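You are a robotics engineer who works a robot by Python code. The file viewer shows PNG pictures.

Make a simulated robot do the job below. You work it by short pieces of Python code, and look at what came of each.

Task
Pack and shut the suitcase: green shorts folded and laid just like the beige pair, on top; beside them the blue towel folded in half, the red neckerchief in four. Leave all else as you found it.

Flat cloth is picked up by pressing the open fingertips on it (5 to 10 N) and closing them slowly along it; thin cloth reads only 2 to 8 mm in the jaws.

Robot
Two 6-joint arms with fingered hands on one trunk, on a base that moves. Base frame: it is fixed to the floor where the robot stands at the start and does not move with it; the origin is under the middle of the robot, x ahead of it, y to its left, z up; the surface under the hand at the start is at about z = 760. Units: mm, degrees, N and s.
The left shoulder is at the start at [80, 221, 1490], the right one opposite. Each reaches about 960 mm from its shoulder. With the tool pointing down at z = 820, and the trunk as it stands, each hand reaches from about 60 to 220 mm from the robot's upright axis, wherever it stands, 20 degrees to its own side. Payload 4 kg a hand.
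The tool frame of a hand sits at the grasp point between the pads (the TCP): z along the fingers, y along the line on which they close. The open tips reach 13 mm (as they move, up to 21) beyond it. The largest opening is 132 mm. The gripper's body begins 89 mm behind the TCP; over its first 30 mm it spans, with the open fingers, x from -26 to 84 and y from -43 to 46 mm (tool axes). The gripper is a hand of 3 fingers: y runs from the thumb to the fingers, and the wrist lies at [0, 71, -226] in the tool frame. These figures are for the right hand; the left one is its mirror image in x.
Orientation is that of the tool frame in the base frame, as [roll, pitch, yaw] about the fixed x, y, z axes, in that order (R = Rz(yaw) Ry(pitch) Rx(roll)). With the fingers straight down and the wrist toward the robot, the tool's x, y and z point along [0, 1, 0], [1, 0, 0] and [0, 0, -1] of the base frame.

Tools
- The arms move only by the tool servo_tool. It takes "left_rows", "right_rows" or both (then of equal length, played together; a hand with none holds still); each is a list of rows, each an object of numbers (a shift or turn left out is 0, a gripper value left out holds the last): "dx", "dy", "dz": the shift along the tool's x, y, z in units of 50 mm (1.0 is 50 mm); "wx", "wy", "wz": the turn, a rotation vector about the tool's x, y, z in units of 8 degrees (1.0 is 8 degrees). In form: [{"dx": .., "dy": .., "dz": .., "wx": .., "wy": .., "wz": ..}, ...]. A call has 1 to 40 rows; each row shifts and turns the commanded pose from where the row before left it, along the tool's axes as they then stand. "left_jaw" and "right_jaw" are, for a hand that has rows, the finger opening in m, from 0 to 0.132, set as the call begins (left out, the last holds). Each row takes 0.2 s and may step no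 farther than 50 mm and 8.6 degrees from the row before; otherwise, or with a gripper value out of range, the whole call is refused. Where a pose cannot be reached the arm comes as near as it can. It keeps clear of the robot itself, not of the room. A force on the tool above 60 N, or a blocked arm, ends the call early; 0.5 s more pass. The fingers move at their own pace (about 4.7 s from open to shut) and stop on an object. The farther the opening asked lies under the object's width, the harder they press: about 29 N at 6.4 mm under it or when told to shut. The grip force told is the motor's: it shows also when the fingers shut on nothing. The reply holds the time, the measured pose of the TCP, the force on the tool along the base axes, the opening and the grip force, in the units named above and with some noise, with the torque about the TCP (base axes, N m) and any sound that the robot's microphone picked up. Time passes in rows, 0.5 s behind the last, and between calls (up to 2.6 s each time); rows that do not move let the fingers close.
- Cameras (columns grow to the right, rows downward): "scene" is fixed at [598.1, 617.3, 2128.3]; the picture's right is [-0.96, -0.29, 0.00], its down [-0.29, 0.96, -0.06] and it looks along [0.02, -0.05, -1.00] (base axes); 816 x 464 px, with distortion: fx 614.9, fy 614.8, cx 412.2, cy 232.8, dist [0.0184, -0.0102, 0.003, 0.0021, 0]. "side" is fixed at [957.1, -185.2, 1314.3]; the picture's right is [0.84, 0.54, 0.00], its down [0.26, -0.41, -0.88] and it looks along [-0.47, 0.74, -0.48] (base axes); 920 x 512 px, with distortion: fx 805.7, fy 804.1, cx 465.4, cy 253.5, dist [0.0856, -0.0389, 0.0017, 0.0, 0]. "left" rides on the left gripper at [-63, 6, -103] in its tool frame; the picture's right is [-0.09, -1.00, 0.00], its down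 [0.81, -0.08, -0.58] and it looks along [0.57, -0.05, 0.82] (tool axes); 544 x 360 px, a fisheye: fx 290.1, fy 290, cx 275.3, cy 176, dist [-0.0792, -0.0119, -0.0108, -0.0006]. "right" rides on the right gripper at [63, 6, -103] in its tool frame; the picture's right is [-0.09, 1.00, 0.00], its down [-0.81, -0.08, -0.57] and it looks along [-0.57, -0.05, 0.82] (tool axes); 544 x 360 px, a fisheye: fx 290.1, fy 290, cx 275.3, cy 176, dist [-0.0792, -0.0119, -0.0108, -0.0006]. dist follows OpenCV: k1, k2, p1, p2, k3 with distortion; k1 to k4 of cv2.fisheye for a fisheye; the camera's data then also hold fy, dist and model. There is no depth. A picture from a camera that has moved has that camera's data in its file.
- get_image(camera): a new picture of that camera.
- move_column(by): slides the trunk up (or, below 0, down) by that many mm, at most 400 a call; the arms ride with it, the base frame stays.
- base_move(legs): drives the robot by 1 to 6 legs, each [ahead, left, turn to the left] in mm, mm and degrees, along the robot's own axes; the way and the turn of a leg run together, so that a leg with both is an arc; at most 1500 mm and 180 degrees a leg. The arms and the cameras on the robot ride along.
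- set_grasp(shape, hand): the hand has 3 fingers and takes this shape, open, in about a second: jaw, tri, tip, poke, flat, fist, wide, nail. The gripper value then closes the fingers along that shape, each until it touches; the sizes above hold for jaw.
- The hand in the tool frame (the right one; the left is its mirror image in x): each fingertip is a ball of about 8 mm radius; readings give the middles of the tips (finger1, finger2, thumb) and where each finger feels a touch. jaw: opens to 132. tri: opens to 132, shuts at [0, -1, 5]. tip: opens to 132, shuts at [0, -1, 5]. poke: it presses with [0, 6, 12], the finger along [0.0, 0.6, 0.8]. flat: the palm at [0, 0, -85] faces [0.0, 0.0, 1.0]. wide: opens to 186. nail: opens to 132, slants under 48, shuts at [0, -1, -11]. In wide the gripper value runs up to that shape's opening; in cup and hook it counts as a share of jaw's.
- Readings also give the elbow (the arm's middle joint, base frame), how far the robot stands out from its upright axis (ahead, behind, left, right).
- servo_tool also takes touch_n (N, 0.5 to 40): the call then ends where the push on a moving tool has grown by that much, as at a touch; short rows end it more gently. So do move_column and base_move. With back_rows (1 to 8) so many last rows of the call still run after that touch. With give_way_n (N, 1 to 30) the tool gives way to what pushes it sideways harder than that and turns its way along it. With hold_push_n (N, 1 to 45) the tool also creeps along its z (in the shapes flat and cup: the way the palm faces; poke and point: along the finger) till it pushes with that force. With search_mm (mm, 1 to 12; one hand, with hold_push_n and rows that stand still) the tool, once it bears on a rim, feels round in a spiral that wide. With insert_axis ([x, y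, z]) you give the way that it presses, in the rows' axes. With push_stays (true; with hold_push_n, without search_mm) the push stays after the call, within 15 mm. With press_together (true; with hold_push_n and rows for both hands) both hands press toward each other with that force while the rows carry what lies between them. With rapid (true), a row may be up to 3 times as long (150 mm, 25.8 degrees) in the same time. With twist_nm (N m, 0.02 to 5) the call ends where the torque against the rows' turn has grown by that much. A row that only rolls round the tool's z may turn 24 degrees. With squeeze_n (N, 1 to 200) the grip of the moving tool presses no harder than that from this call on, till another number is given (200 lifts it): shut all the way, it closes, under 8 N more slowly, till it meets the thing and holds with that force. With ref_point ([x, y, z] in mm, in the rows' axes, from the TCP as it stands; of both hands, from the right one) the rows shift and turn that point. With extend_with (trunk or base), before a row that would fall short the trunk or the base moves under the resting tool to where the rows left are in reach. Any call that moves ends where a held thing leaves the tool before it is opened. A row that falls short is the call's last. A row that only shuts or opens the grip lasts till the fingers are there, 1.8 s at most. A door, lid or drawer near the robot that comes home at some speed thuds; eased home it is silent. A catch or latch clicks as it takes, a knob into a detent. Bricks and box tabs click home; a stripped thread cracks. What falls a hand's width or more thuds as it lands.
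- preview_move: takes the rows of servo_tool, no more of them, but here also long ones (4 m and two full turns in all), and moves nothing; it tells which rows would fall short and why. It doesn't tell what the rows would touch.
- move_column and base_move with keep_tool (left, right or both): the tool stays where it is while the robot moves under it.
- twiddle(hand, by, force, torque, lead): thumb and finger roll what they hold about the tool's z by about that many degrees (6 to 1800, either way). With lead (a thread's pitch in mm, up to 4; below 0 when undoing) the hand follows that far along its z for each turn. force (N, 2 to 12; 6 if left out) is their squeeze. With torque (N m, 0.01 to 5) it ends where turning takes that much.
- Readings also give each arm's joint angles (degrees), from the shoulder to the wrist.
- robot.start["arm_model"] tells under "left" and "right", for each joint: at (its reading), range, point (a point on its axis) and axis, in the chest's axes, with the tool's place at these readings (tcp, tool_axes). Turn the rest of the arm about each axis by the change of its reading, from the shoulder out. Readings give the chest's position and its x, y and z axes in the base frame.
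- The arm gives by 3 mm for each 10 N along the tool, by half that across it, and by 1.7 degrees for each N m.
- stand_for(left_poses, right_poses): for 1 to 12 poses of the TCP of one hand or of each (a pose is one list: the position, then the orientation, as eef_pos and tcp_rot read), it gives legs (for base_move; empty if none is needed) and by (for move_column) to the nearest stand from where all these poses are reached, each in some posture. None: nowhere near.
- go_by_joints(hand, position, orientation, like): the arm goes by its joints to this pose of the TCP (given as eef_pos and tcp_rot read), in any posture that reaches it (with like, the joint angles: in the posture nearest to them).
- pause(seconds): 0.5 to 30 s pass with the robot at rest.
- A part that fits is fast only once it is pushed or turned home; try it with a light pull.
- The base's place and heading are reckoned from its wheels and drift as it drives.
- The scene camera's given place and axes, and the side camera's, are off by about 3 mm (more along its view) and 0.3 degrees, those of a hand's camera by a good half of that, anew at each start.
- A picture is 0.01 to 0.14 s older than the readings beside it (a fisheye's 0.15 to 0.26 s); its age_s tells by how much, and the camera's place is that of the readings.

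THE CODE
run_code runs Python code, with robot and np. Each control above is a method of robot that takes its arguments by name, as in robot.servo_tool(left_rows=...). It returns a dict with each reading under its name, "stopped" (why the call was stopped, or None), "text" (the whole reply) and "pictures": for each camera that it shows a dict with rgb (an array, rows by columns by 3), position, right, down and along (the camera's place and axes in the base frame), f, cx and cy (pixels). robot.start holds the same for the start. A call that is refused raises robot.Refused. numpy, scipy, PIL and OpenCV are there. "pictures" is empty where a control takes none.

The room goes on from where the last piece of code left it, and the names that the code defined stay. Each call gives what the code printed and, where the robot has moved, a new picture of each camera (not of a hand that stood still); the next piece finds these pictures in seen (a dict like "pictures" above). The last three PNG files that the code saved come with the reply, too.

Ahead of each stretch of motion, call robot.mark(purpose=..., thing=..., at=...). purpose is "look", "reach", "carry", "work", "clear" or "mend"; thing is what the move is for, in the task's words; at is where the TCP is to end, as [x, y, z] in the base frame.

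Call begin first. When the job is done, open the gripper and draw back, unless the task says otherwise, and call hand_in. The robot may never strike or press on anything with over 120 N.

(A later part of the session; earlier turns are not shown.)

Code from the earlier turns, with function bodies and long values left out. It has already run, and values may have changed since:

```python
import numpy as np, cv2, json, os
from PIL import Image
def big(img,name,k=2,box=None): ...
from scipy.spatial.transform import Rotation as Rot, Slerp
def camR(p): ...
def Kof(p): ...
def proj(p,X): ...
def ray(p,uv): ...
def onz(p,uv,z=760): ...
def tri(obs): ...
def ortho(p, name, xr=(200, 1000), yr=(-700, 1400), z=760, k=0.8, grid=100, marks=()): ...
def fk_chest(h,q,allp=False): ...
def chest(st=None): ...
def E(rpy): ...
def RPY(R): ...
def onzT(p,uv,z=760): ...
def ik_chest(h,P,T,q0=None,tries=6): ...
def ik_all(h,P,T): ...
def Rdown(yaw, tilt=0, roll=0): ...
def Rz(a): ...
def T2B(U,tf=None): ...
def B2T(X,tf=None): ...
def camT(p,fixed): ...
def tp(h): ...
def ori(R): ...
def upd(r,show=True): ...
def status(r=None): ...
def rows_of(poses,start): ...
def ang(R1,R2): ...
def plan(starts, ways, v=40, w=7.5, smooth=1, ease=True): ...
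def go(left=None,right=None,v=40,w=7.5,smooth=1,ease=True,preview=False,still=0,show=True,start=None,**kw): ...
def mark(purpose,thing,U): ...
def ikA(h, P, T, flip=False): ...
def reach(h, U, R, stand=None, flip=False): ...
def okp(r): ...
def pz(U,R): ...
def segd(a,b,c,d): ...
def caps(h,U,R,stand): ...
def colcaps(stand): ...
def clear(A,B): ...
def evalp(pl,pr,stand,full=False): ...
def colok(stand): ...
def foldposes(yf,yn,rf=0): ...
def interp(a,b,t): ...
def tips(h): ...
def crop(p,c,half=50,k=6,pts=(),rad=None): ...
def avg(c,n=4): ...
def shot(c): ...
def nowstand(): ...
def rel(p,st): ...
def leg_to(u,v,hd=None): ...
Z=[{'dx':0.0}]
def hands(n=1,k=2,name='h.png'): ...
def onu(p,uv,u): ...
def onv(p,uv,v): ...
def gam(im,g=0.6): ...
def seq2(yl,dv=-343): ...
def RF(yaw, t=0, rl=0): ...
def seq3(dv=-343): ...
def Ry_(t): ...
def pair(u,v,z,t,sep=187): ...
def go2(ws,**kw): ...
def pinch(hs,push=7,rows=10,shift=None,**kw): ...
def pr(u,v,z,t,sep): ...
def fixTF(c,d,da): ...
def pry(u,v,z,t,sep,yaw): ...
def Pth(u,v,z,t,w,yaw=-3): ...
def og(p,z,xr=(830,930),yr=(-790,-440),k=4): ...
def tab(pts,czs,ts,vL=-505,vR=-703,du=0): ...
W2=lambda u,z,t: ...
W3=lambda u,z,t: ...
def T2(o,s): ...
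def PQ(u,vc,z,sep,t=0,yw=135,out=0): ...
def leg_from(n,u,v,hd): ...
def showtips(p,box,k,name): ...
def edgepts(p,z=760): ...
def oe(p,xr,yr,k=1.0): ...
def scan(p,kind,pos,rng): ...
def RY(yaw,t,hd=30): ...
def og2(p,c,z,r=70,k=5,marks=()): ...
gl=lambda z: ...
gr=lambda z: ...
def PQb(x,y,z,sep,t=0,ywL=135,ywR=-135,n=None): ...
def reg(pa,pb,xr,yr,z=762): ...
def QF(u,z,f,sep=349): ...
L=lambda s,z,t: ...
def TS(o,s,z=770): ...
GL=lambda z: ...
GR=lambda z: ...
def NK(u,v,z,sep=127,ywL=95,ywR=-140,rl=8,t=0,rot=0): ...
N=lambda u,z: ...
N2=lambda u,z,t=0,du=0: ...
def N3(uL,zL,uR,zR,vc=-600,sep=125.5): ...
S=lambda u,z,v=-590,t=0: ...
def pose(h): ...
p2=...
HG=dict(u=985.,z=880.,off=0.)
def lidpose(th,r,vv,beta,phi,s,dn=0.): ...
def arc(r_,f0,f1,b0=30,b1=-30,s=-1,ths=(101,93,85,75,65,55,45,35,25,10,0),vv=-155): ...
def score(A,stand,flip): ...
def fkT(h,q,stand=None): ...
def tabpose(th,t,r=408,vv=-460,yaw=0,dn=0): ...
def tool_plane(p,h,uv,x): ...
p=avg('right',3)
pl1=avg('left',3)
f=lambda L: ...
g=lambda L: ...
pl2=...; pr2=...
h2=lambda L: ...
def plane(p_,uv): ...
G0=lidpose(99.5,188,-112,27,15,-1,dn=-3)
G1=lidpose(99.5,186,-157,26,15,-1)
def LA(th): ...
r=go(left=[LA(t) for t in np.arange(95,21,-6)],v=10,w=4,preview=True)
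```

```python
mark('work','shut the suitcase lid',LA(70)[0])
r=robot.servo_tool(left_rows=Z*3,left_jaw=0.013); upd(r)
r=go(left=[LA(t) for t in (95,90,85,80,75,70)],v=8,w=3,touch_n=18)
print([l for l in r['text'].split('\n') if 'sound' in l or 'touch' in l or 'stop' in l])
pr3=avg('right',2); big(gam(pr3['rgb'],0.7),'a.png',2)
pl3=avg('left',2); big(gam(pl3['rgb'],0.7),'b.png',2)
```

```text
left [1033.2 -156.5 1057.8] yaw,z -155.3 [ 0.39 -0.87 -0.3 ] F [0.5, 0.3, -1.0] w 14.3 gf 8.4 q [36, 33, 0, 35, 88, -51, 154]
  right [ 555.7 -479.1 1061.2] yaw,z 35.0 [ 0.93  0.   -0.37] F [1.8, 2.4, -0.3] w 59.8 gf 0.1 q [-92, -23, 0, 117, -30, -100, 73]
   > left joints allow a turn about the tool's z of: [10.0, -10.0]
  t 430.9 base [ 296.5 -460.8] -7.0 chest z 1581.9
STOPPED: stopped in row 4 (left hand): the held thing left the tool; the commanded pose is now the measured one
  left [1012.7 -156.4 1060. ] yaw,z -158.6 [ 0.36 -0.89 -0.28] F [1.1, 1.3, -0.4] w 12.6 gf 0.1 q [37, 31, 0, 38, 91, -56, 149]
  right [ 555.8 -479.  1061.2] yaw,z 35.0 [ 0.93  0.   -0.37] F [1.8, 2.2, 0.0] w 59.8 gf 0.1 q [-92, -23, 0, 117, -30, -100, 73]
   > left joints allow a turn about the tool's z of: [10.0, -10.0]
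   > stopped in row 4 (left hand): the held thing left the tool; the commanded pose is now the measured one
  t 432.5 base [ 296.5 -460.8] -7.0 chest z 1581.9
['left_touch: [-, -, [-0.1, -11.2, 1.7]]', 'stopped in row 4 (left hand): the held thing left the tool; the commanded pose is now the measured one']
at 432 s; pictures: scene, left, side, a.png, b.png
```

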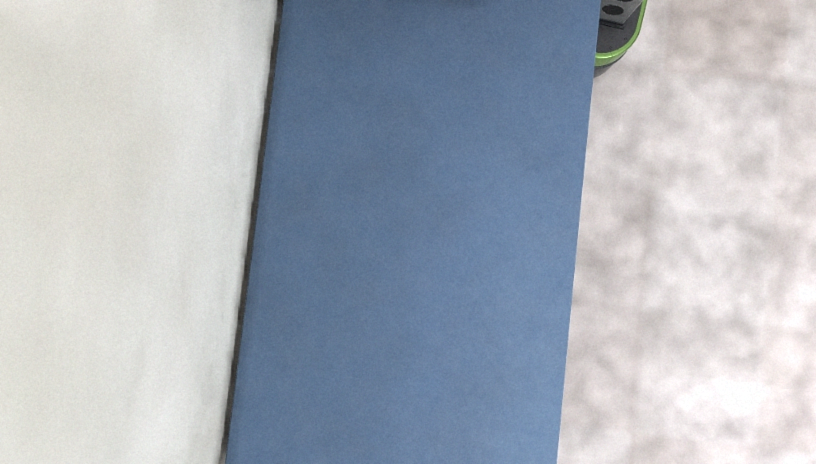

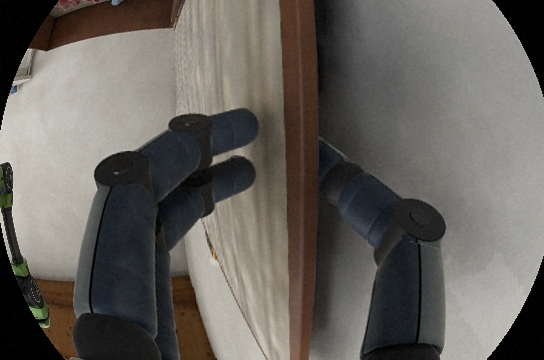

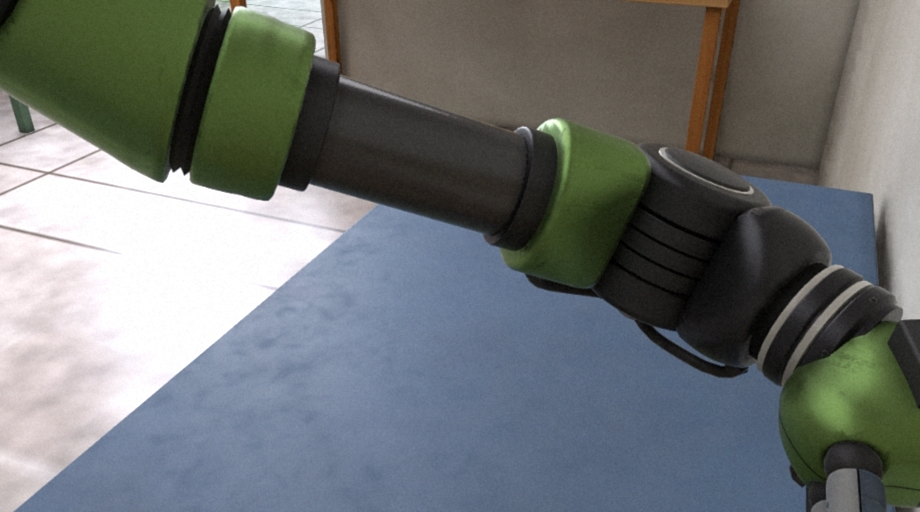

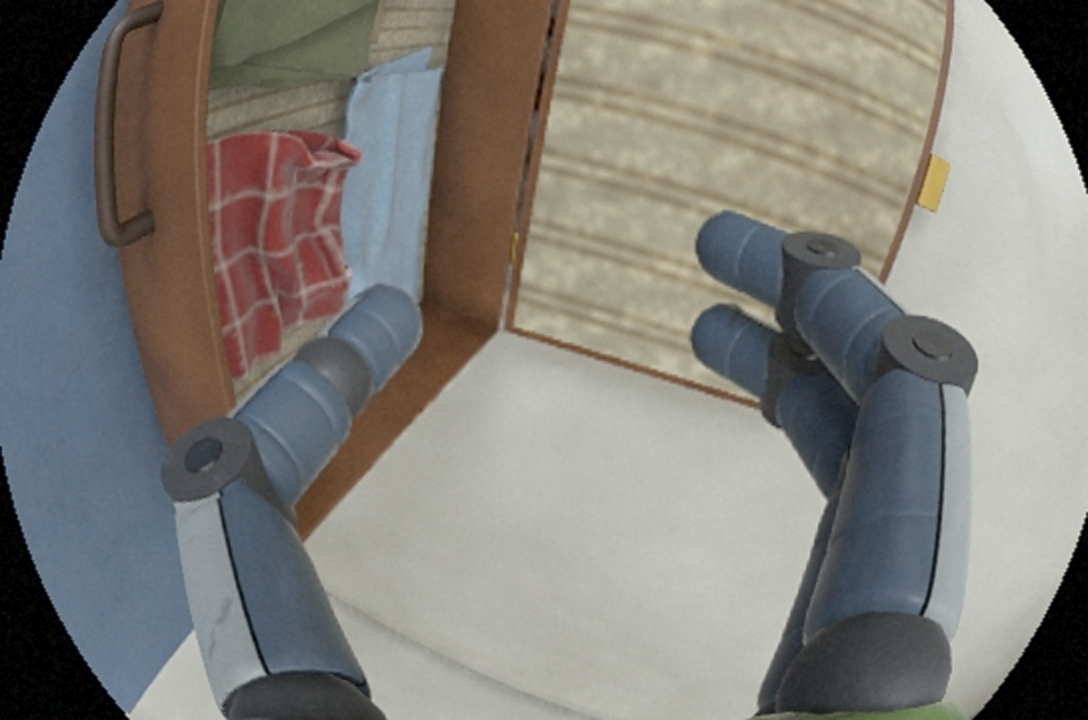

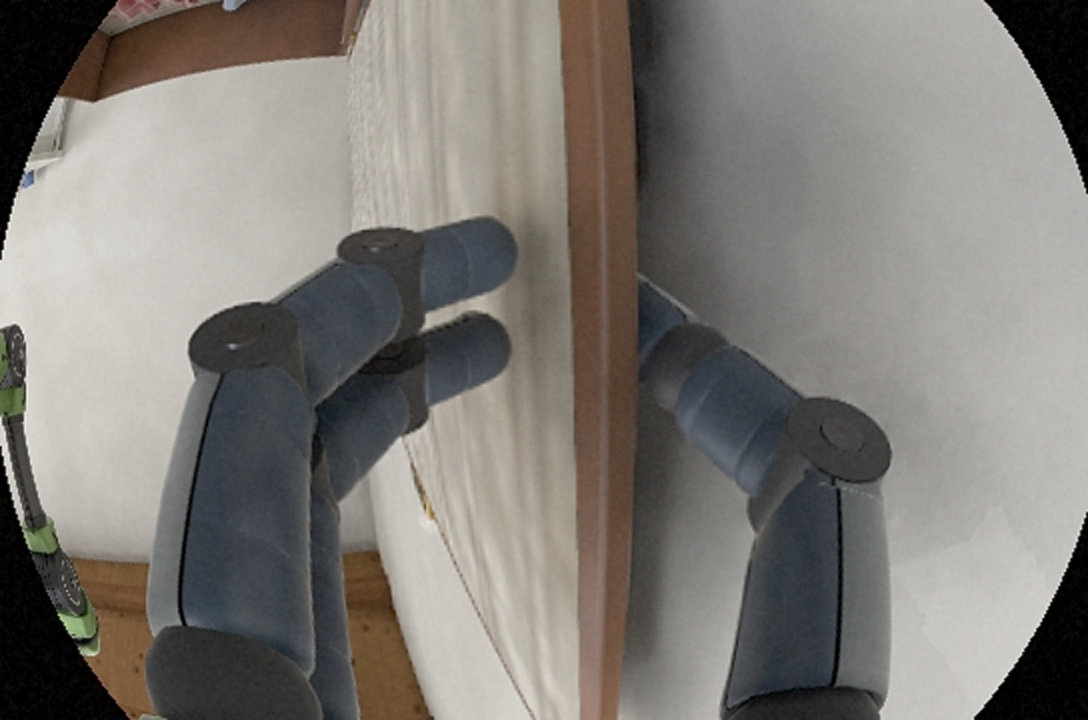

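```python
mark('work','shut the suitcase lid',LA(28)[0])
r=go(left=[LA(t) for t in (88,82,76,70,64,58,52,46,40,34,28)],v=11,w=4,still=2)
print([l for l in r['text'].split('\n') if 'sound' in l or 'touch' in l or 'stop' in l or 'mean' in l])
pr3=avg('right',2); big(gam(pr3['rgb'],0.7),'a.png',2)
pl3=avg('left',2); big(gam(pl3['rgb'],0.7),'b.png',2)
```

```text
left [ 835.1 -158.3  965.6] yaw,z 158.0 [ 0.31 -0.82 -0.48] F [-0.4, -0.8, -8.2] w 13.3 gf 0.0 q [50, 22, 0, 32, 94, -99, 79]
  right [ 555.9 -479.2 1061.2] yaw,z 35.0 [ 0.93  0.   -0.37] F [1.5, 2.2, -0.2] w 59.8 gf 0.0 q [-92, -23, 0, 117, -30, -100, 73]
   > left joints allow a turn about the tool's z of: [10.0, -70.0]
  t 437.3 base [ 296.5 -460.8] -7.0 chest z 1581.9
['left_mean force: [-0.89, -0.96, -7.73]', 'left_touch: [[-11.0, 7.7, 3.1], [12.2, 8.9, 3.7], -]', 'right_mean force: [1.53, 2.15, -0.07]']
at 437 s; pictures: scene, left, side, a.png, b.png
```

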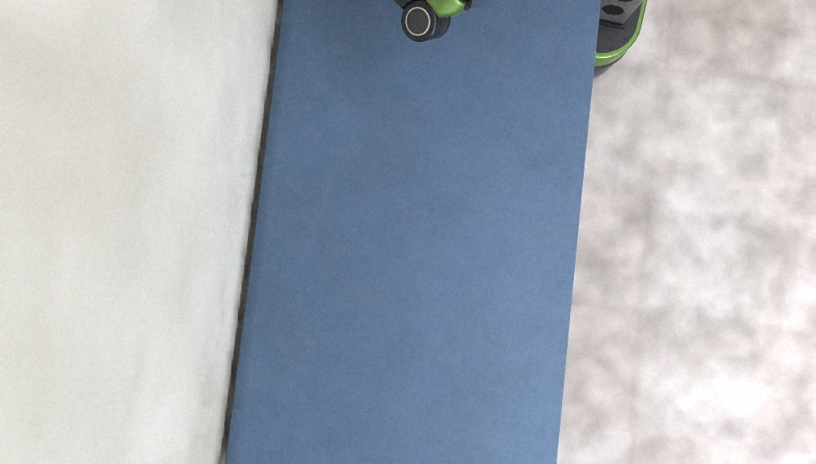

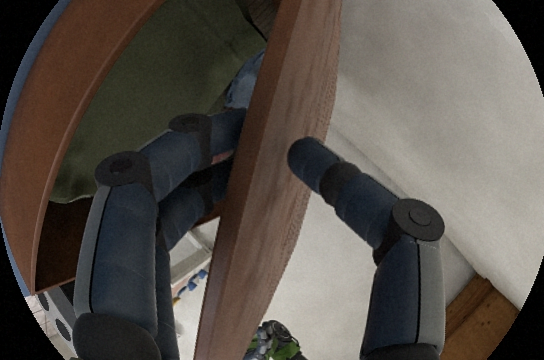

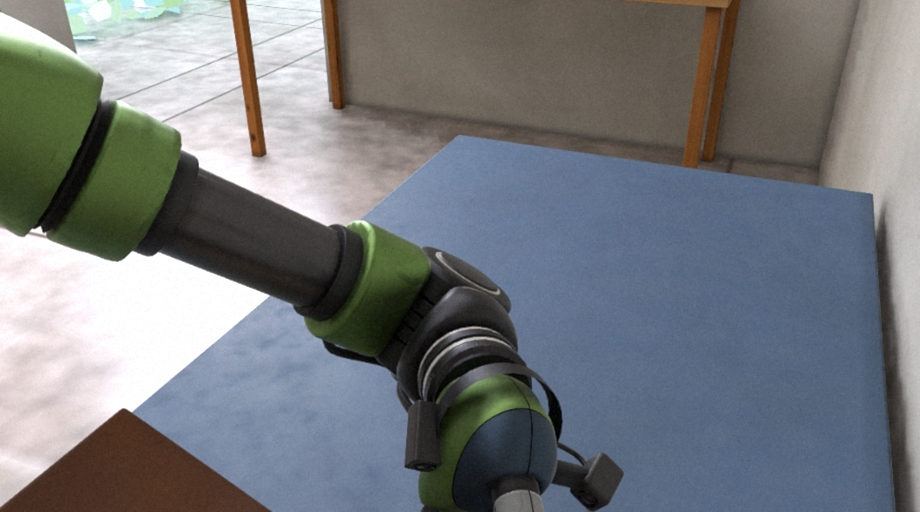

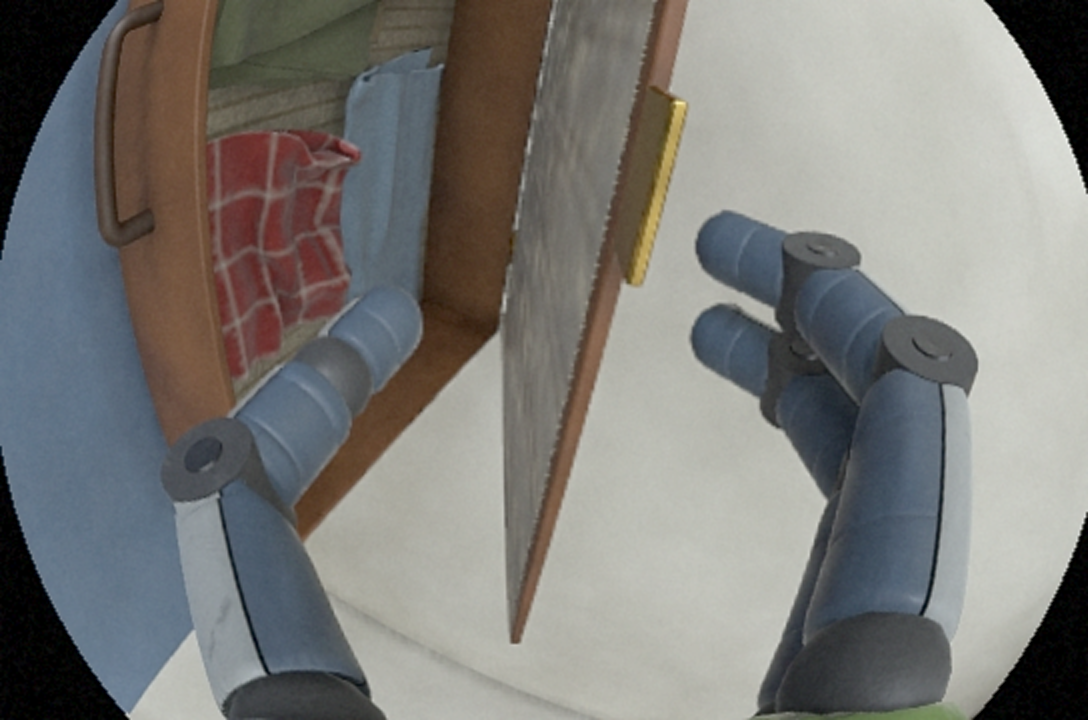

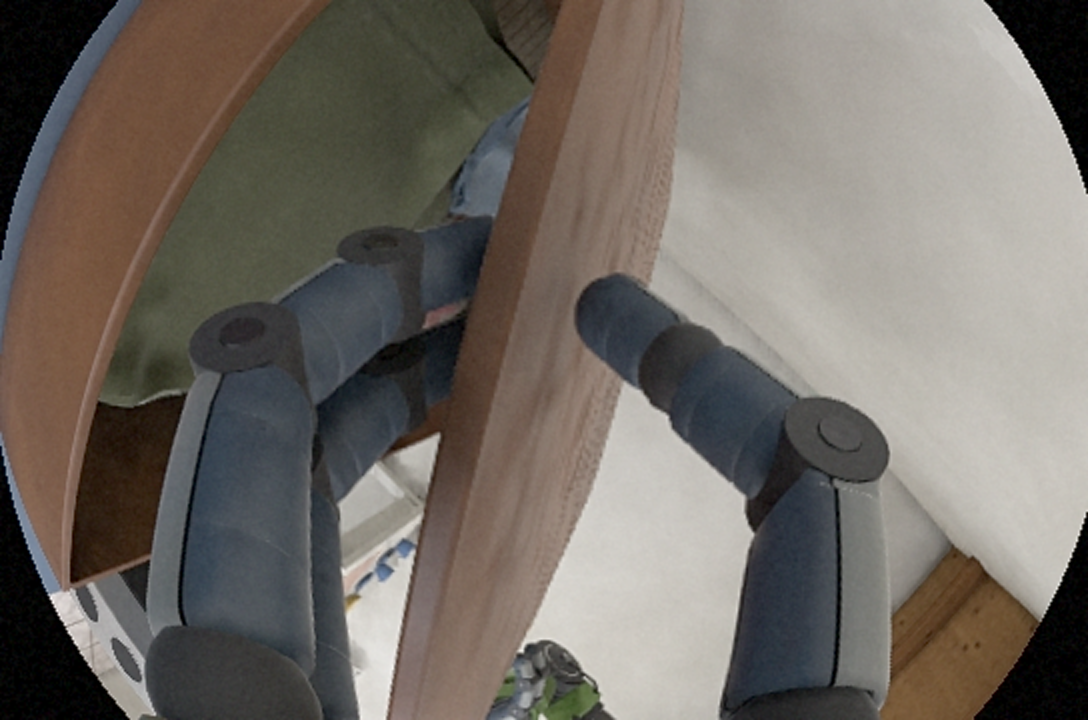

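```python
def lidco(P):
    d=np.array([HG['u']-P[0],P[2]-HG['z']]); r_=np.hypot(*d); return round(r_,1),round(np.degrees(np.arctan2(d[1],d[0])-np.arcsin(HG['off']/r_)),1)
for uv,vs in (((680,99),(-430,-434,-438)),((636,284),(-490,-494,-498)),((654,89),(-430,-434,-438)),((516,642),(-780,-788))):
    print([(onv(pr3,h2([uv]),v_)[0].tolist(),lidco(onv(pr3,h2([uv]),v_)[0])) for v_ in vs])
psd=avg('side',2); print('lid corner from side cam',[(onv(psd,[(124,408)],v_)[0].tolist(),lidco(onv(psd,[(124,408)],v_)[0])) for v_ in (-128,-134)], psd['position'])
big(gam(pr3['rgb'],0.7),'a.png',6,(280,20,380,170))
```

```text
[([576.2, -430.0, 1073.0], (np.float64(465.1), np.float64(24.6))), ([610.4, -434.0, 1068.2], (np.float64(432.2), np.float64(25.9))), ([644.6, -438.0, 1063.5], (np.float64(399.6), np.float64(27.4)))]
[([608.0, -490.0, 1069.1], (np.float64(434.7), np.float64(25.9))), ([616.1, -494.0, 1068.0], (np.float64(427.0), np.float64(26.2))), ([624.3, -498.0, 1066.9], (np.float64(419.2), np.float64(26.6)))]
[([581.8, -430.0, 1066.2], (np.float64(457.1), np.float64(24.1))), ([617.6, -434.0, 1059.5], (np.float64(421.9), np.float64(25.3))), ([653.4, -438.0, 1052.9], (np.float64(386.9), np.float64(26.6)))]
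[([633.6, -780.0, 1056.8], (np.float64(406.3), np.float64(25.9))), ([637.5, -788.0, 1056.1], (np.float64(402.5), np.float64(26.0)))]
lid corner from side cam [([628.5, -128.0, 1049.9], (np.float64(407.9), np.float64(24.7))), ([635.8, -134.0, 1056.7], (np.float64(404.3), np.float64(26.0)))] [ 906.601339  -358.0810692 1314.3      ]
at 437 s; pictures: a.png
```

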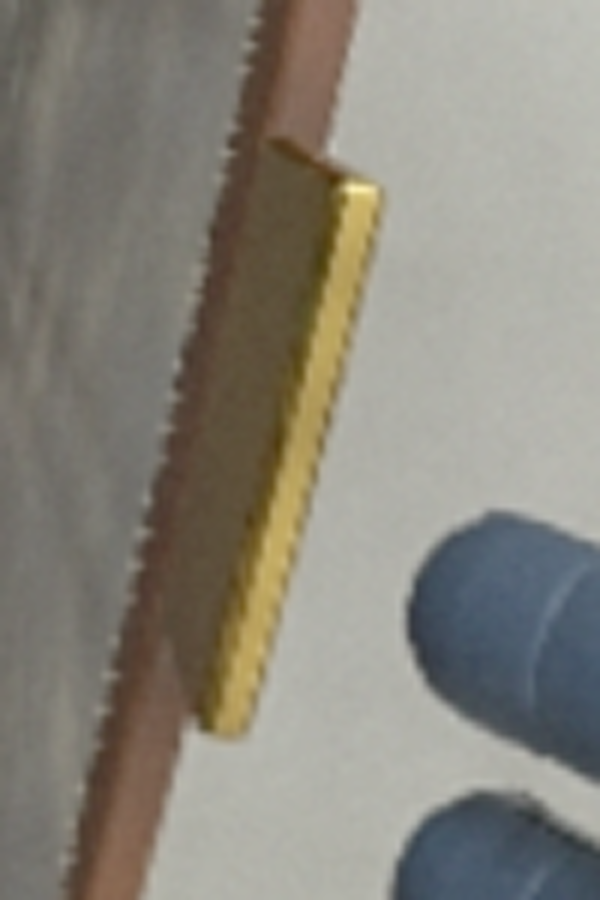

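```python
def TA(th,r_=419,dn=0,psi=15,t=None):
    t=np.interp(th,[0,26],[76,64]) if t is None else t
    P,R=tabpose(th,t,r=r_,vv=-464,dn=dn); n=np.array([np.sin(np.radians(th)),0,np.cos(np.radians(th))])
    return P,Rot.from_rotvec(n*np.radians(psi)).as_matrix()@R
for psi in (0,12,20):
    print(psi,[reach('right',*TA(th,psi=psi)) for th in (26,13,0)],reach('right',*TA(0,r_=470,psi=psi)),evalp(tp('left'),TA(26,psi=psi),nowstand(),True))
r=go(right=[TA(26,450,psi=18),TA(26,419,3,psi=18)],v=12,w=5,preview=True)
```

```text
0 [(27.5, [-73, -21, 0, 118, -22, -87, 65]), (23.3, [-84, -21, 0, 100, -30, -74, 84]), (16.9, [-90, -13, 0, 73, -41, -62, 104])] (4.1, [-103, -13, 0, 73, -39, -69, 113]) (3.4, 101)
12 [(25.1, [-66, -27, 0, 122, -15, -75, 51]), (27.7, [-79, -27, 0, 104, -28, -62, 71]), (19.8, [-87, -19, 0, 77, -44, -52, 94])] (4.2, [-103, -19, 0, 77, -42, -61, 106]) (3.4, 110)
20 [(23.8, [-60, -30, 0, 123, -8, -68, 38]), (33.3, [-74, -30, 0, 105, -24, -53, 59]), (24.1, [-83, -22, 0, 79, -44, -44, 85])] (6.0, [-101, -23, 0, 79, -44, -55, 99]) (3.4, 118)
9 rows: every row is in reach
right fingertips at the last pose, as now bent (base frame): [[724.0, -293.0, 1099.0], [735.0, -314.0, 1096.0], [696.0, -311.0, 1029.0]]
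at 437 s; pictures: scene, side
```

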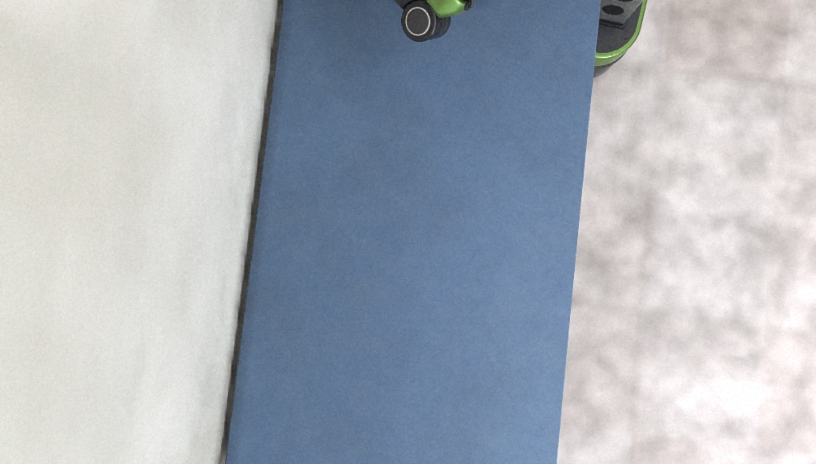

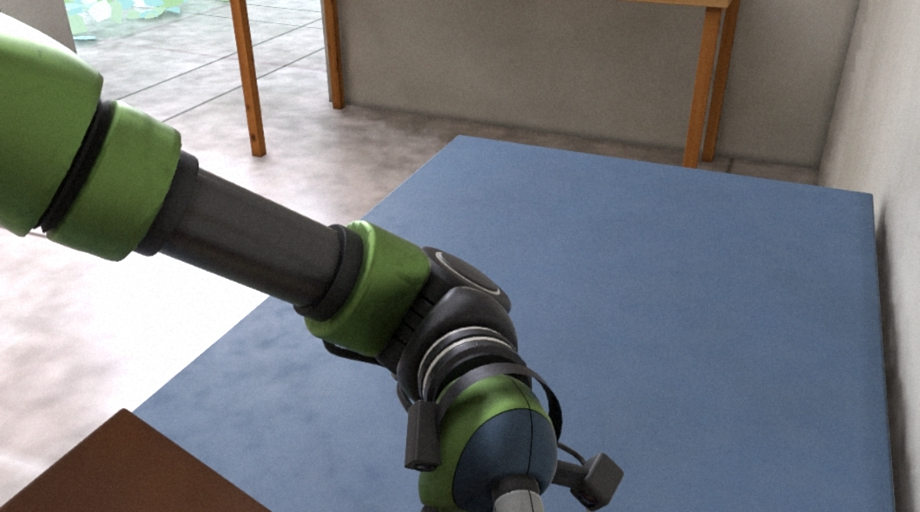

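```python
mark('reach','suitcase lid tab',TA(26,419,1,psi=18)[0])
r=go(right=[TA(26,450,psi=18),TA(26,419,1,psi=18)],v=12,w=5,right_jaw=0.026,touch_n=5)
pr4=avg('right',2); big(gam(pr4['rgb'],0.7),'a.png',2); print(tips('right'),[lidco(x) for x in tips('right')])
print('tab left tip',tri([(pr3,h2([(680,99)])),(pr2,h2([(680,99)]))]) if 0 else '')
```

```text
left [ 835.2 -158.4  965.7] yaw,z 158.0 [ 0.31 -0.82 -0.48] F [-0.8, -0.9, -9.3] w 13.6 gf 0.1 q [50, 22, 0, 32, 94, -99, 79]
  right [ 623.  -464.  1064.4] yaw,z -0.1 [ 0.85  0.31 -0.42] F [1.6, 1.5, -0.3] w 25.5 gf 0.1 q [-62, -30, 0, 124, -11, -70, 43]
   > right joints allow a turn about the tool's z of: [90.0, -230.0]
  t 440.9 base [ 296.5 -460.8] -7.0 chest z 1581.9
[[ 633.1570099  -450.52899542 1082.703363  ]
 [ 639.97556288 -473.56723437 1079.7781483 ]
 [ 616.27546317 -462.45549156 1043.7447687 ]] [(np.float64(419.0), np.float64(29.0)), (np.float64(411.6), np.float64(29.1)), (np.float64(416.4), np.float64(23.2))]
tab left tip
at 441 s; pictures: scene, right, side, a.png
```

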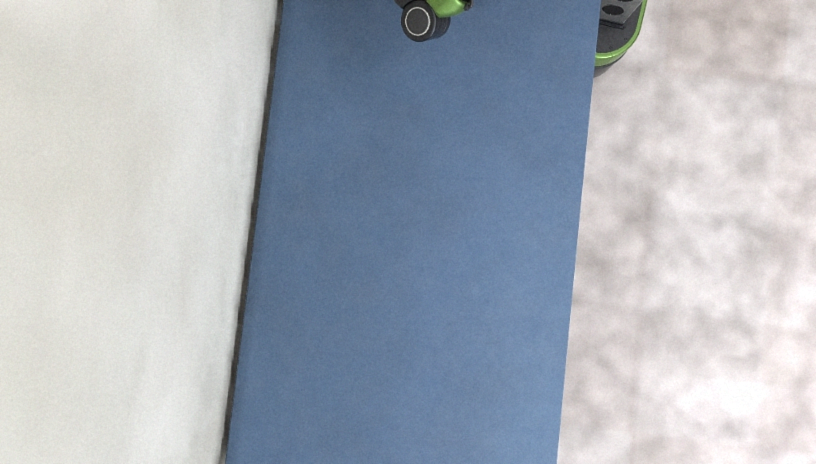

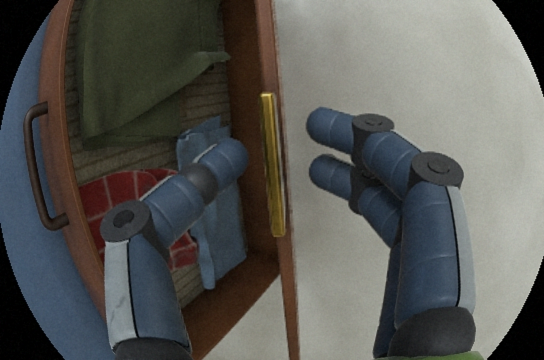

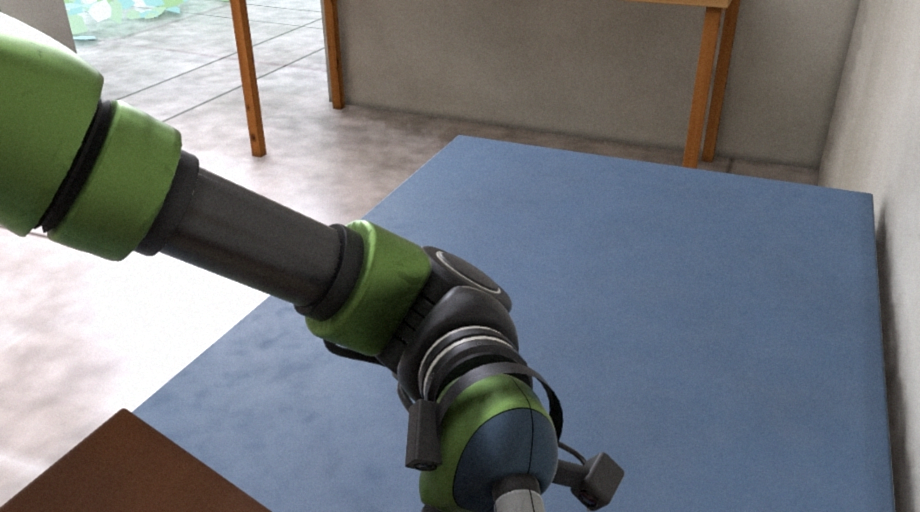

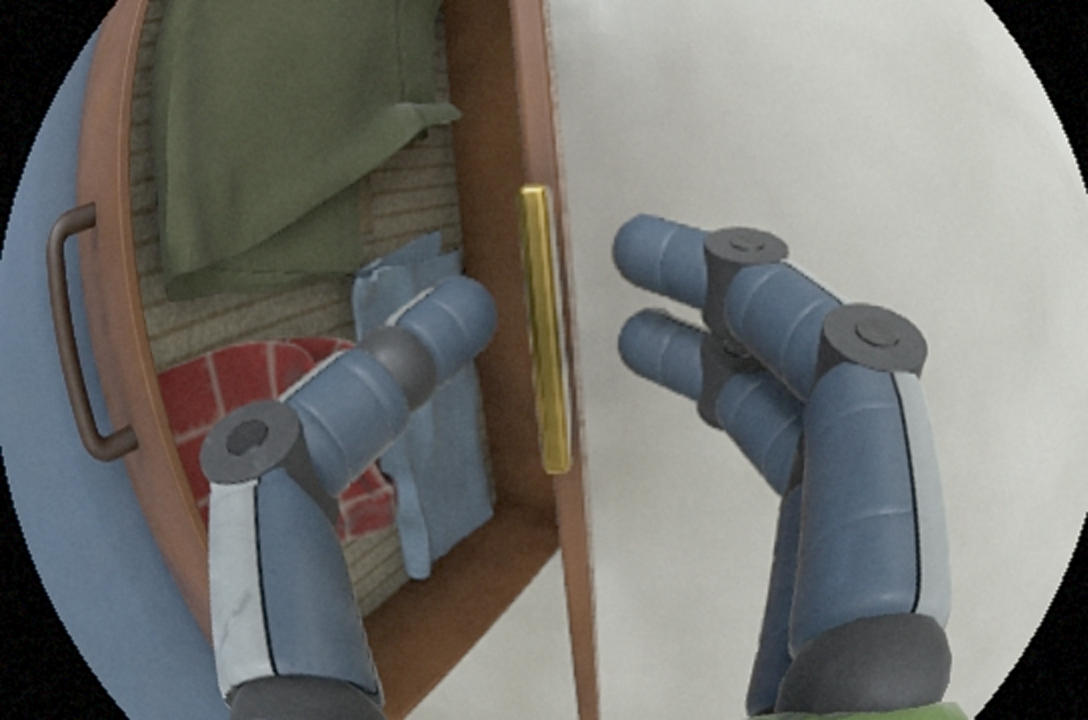

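```python
for a,b in (((680,99),(534,187)),((636,284),(557,471))):
    X=tri([(pr3,h2([a])),(pr4,h2([b]))]); print(X,lidco(X[0]))
pr4=avg('right',4)
Image.fromarray(og(pr4,790,(590,1000),(-790,-120),1.6)).save('a.png')
Image.fromarray(og(p2,790,(590,1000),(-790,-120),1.6)).save('b.png')
Image.fromarray(og(pl1,790,(590,1000),(-790,-120),1.6)).save('c.png')
```

```text
(array([ 615.4, -435.1, 1067.4]), [0.5, 0.5]) (np.float64(427.4), np.float64(26.1))
(array([ 611.4, -491.8, 1068.6]), [0.1, 0.1]) (np.float64(431.5), np.float64(26.0))
at 441 s; pictures: a.png, b.png, c.png
```

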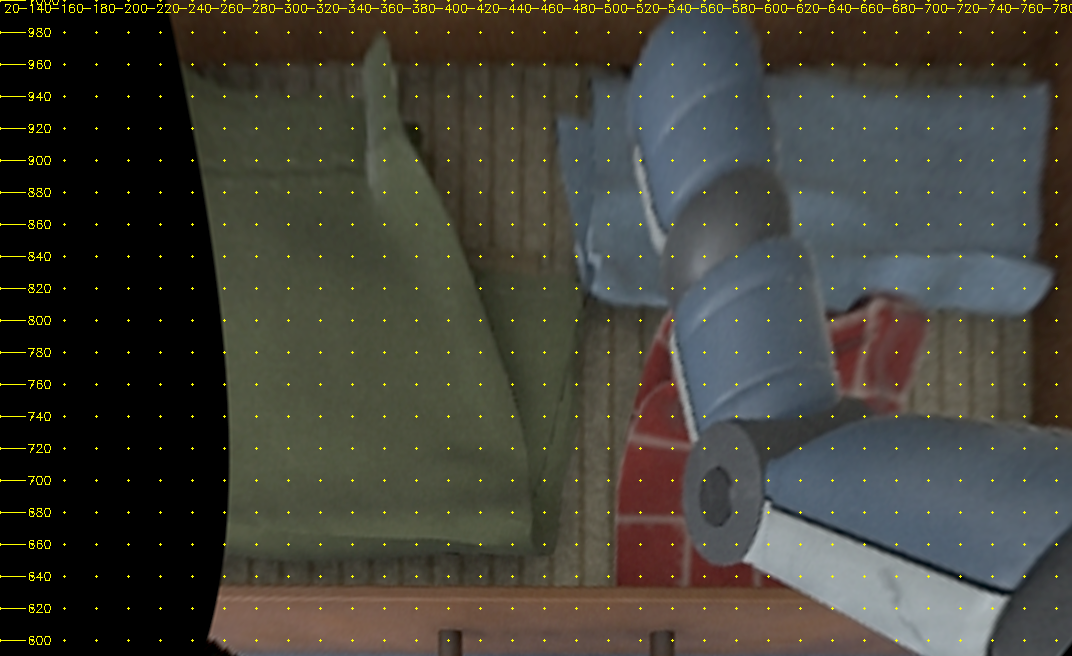

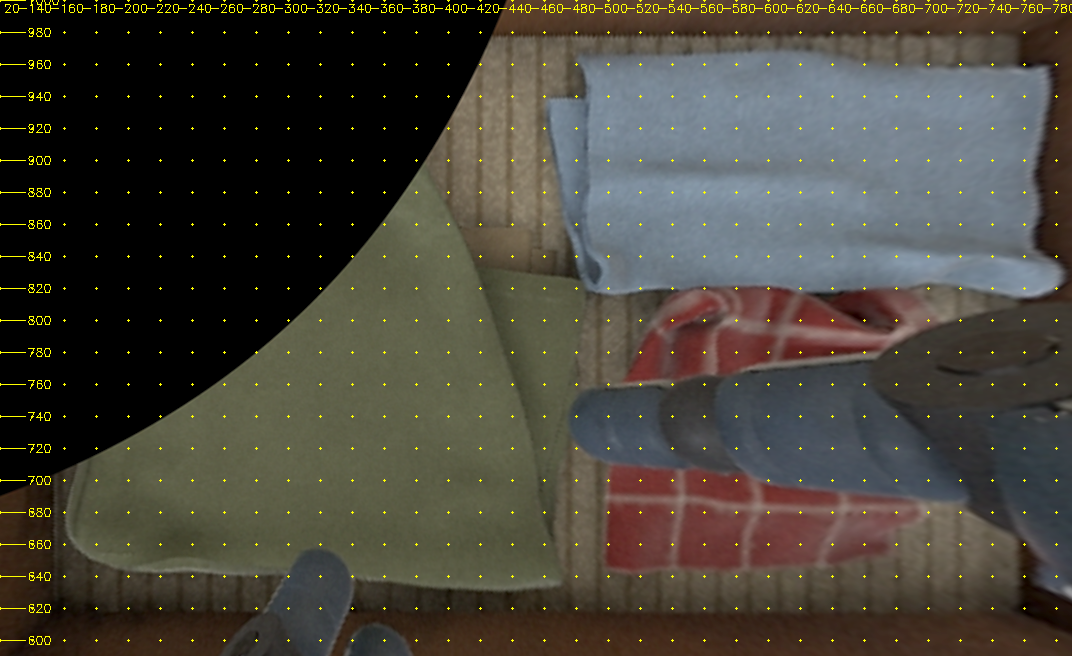

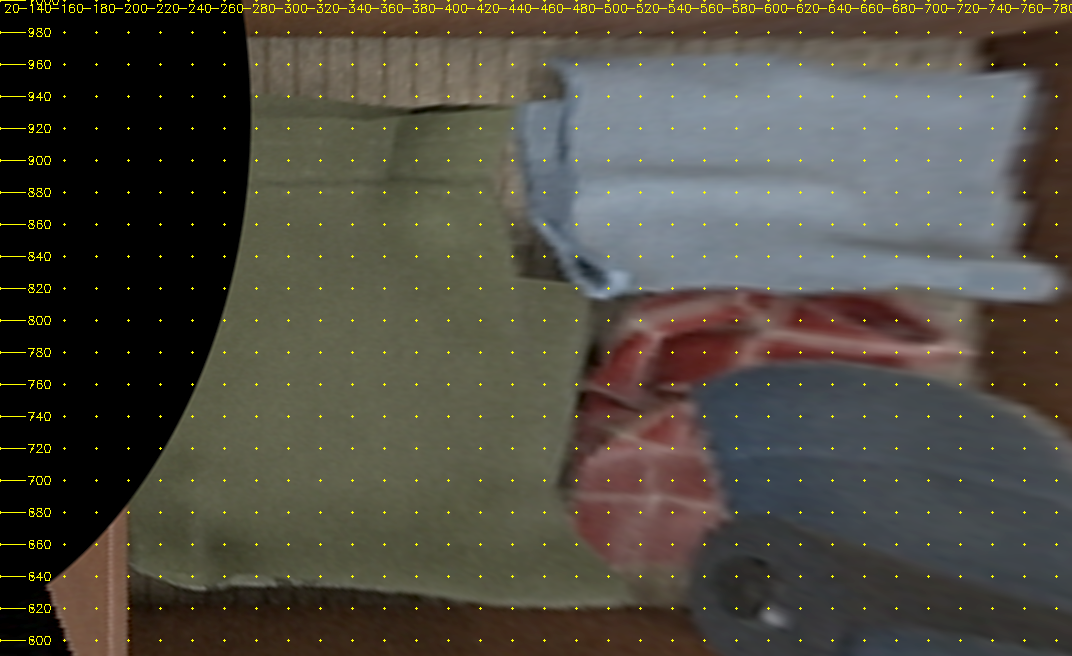

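```python
mark('work','shut the suitcase lid',TA(26.1,419,6,psi=18)[0])
r=go(right=[TA(26.1,419,7,psi=18)],v=2.5,right_jaw=0.0125,still=3)
print([l for l in r['text'].split('\n') if 'sound' in l or 'touch' in l or 'stop' in l or 'mean' in l])
Lo1=lidpose(27,190,-100,-16,31,-1); Lo2=(Lo1[0]+np.array([-70,70,70]),Lo1[1])
print(reach('left',*Lo1),reach('left',*Lo2))
r=go(left=[Lo1,Lo2],v=20,preview=True)
```

```text
left [ 835.  -158.1  966.3] yaw,z 158.0 [ 0.31 -0.82 -0.48] F [-1.2, -0.5, -6.1] w 12.9 gf 0.0 q [50, 22, 0, 32, 94, -99, 79]
  right [ 626.1 -464.1 1069.5] yaw,z 0.0 [ 0.85  0.31 -0.42] F [1.8, 2.0, -1.2] w 12.9 gf 0.0 q [-62, -30, 0, 124, -10, -71, 42]
   > right joints allow a turn about the tool's z of: [90.0, -230.0]
  t 442.9 base [ 296.5 -460.8] -7.0 chest z 1581.9
['left_mean force: [-1.18, -0.44, -6.54]', 'left_touch: [[-10.9, 7.0, 3.0], [11.8, 8.2, 3.8], -]', 'right_mean force: [1.56, 1.76, -0.89]', 'right_touch: [-, -, [-0.3, -7.9, 3.9]]']
(-99, None) (1.3, [67, 25, 0, 40, 89, -114, 91])
10 rows: left hand would fall short: row 2, 3 (row 2: the arm is stretched; short by 5.0 mm and 0.0 degrees; another posture of the arm reaches the last pose; with extend_with the robot looks for a place from which the rows are in reach)
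left fingertips at the last pose, as now bent (base frame): [[754.0, 150.0, 1018.0], [739.0, 134.0, 1027.0], [763.0, 140.0, 1046.0]]
at 443 s; pictures: scene, right, side
```

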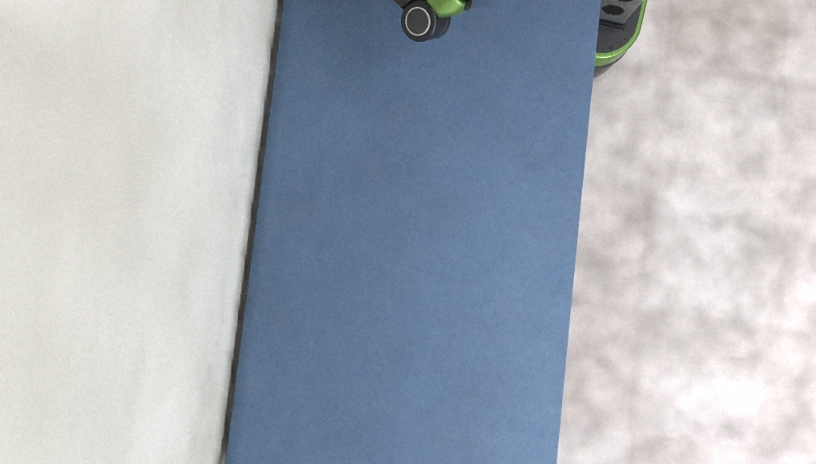

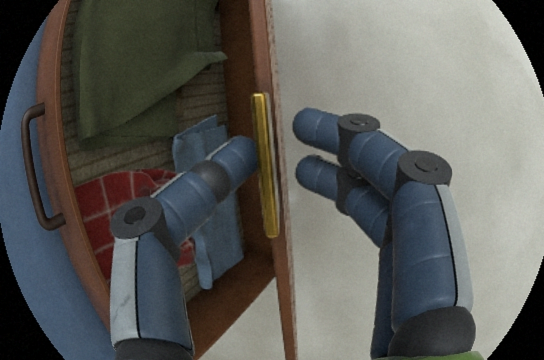

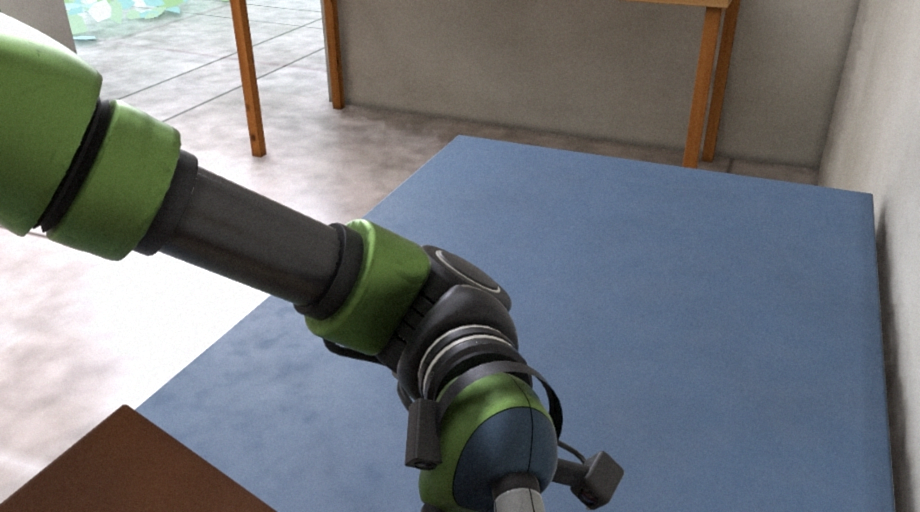

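```python
Lo0=lidpose(27,190,-155,-16,31,-1); Lo1=lidpose(26.5,240,-108,-17,36,-1); Lo2=lidpose(23,300,-70,-22,50,-1)
print(Lo1[0],Lo2[0],reach('left',*Lo1),reach('left',*Lo2))
r=go(left=[Lo1,Lo2],v=20,preview=True)
if okp(r):
    mark('clear','suitcase lid',Lo2[0])
    r=robot.servo_tool(left_rows=Z*2,left_jaw=0.05); upd(r)
    print([l for l in r['text'].split('\n') if 'sound' in l or 'touch' in l or 'stop' in l or 'mean' in l])
    if r['right_contact_force'][2]<-1.5:
        r=go(left=[Lo1,Lo2],v=20)
        print([l for l in r['text'].split('\n') if 'sound' in l or 'touch' in l or 'stop' in l or 'mean' in l])
```

```text
[ 784.44674228 -108.          986.56214695] [722.80219961 -70.         996.82186281] (12.3, [60, 14, 0, 50, 91, -103, 86]) (13.6, [71, 2, 0, 73, 87, -101, 89])
9 rows: every row is in reach
left fingertips at the last pose, as now bent (base frame): [[723.0, 107.0, 981.0], [713.0, 86.0, 987.0], [737.0, 94.0, 1006.0]]
  left [ 834.9 -157.7  967.1] yaw,z 158.0 [ 0.31 -0.82 -0.48] F [-1.7, 0.3, -1.4] w 50.4 gf 0.0 q [50, 22, 0, 32, 94, -99, 79]
  right [ 626.  -464.1 1069.2] yaw,z -0.2 [ 0.85  0.31 -0.42] F [0.5, 1.8, -3.0] w 13.3 gf 0.1 q [-62, -29, 0, 124, -10, -71, 42]
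   > left joints allow a turn about the tool's z of: [10.0, -70.0]
  t 444.0 base [ 296.5 -460.8] -7.0 chest z 1581.9
['left_mean force: [-1.48, 0.2, -2.85]', 'right_mean force: [1.09, 1.93, -2.16]', 'right_touch: [-, -, [-0.1, -8.0, 3.8]]']
  left [722.7 -69.9 996.1] yaw,z 158.7 [ 0.5  -0.59 -0.63] F [0.0, 0.0, -1.4] w 50.4 gf 0.0 q [72, 2, 0, 74, 87, -102, 90]
  right [ 625.9 -464.1 1069.2] yaw,z -0.2 [ 0.85  0.31 -0.42] F [1.2, 2.4, -3.5] w 12.2 gf 0.1 q [-62, -29, 0, 124, -10, -71, 42]
   > left joints allow a turn about the tool's z of: [20.0, -80.0]
  t 446.5 base [ 296.5 -460.8] -7.0 chest z 1581.9
['right_touch: [-, -, [-0.2, -8.2, 3.9]]']
at 446 s; pictures: scene, left, side
```

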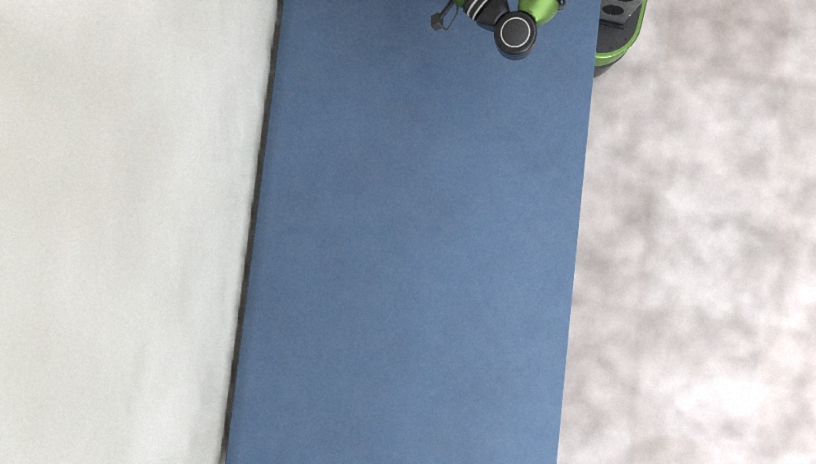

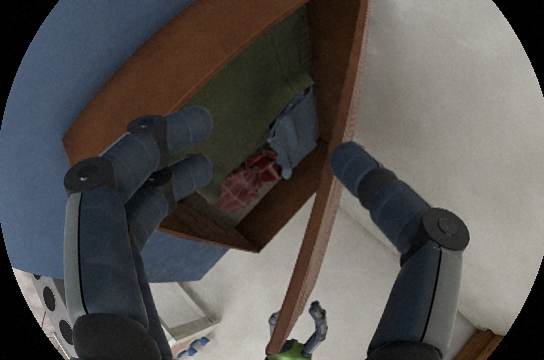

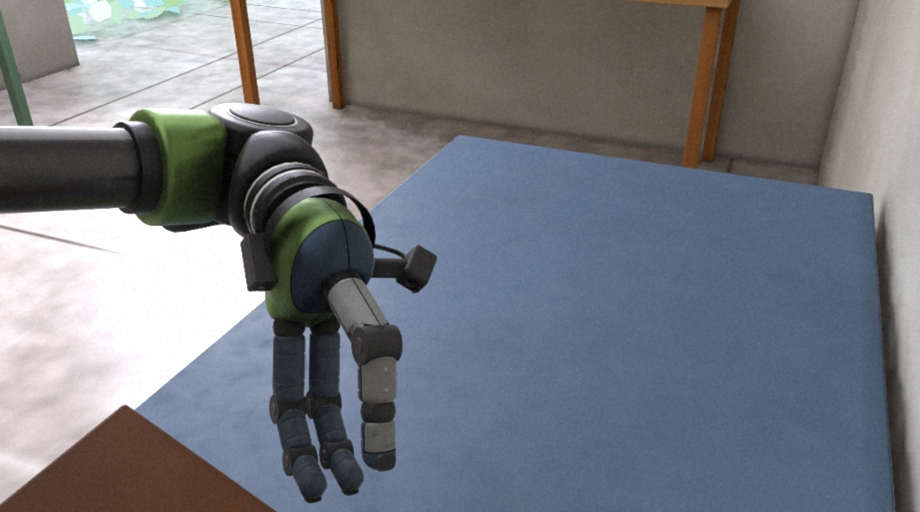

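```python
W=[TA(t,420,6,psi=18) for t in (23,19,15,11,7,3.5)]
r=go(right=W,v=14,w=4,preview=True)
if okp(r):
    mark('work','shut the suitcase lid',TA(0,420,0,psi=18)[0])
    r=go(right=W,v=14,w=4)
    print([l for l in r['text'].split('\n') if 'sound' in l or 'touch' in l or 'stop' in l or 'mean' in l], tips('right'))
    pr5=avg('right',2); big(gam(pr5['rgb'],0.7),'a.png',2)
    pl5=avg('left',2); big(gam(pl5['rgb'],0.7),'b.png',2)
```

```text
13 rows: every row is in reach
right fingertips at the last pose, as now bent (base frame): [[668.0, -305.0, 925.0], [680.0, -325.0, 925.0], [666.0, -319.0, 897.0]]
  left [723.1 -70.  996. ] yaw,z 158.6 [ 0.5  -0.6  -0.63] F [0.0, -0.1, -1.3] w 50.4 gf 0.1 q [72, 2, 0, 74, 87, -102, 90]
  right [ 579.5 -464.5  911.7] yaw,z 14.7 [ 0.92  0.3  -0.27] F [3.8, 2.7, -2.5] w 12.9 gf 0.0 q [-84, -25, 0, 88, -39, -50, 81]
   > right joints allow a turn about the tool's z of: [40.0, -260.0]
  t 449.5 base [ 296.5 -460.8] -7.0 chest z 1581.9
['right_touch: [-, -, [0.3, -9.9, 3.7]]'] [[ 584.40142562 -451.24589394  925.44821815]
 [ 591.2845099  -472.75116687  923.979754  ]
 [ 578.52239849 -464.53552388  894.96145421]]
at 449 s; pictures: scene, right, side, a.png, b.png
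```

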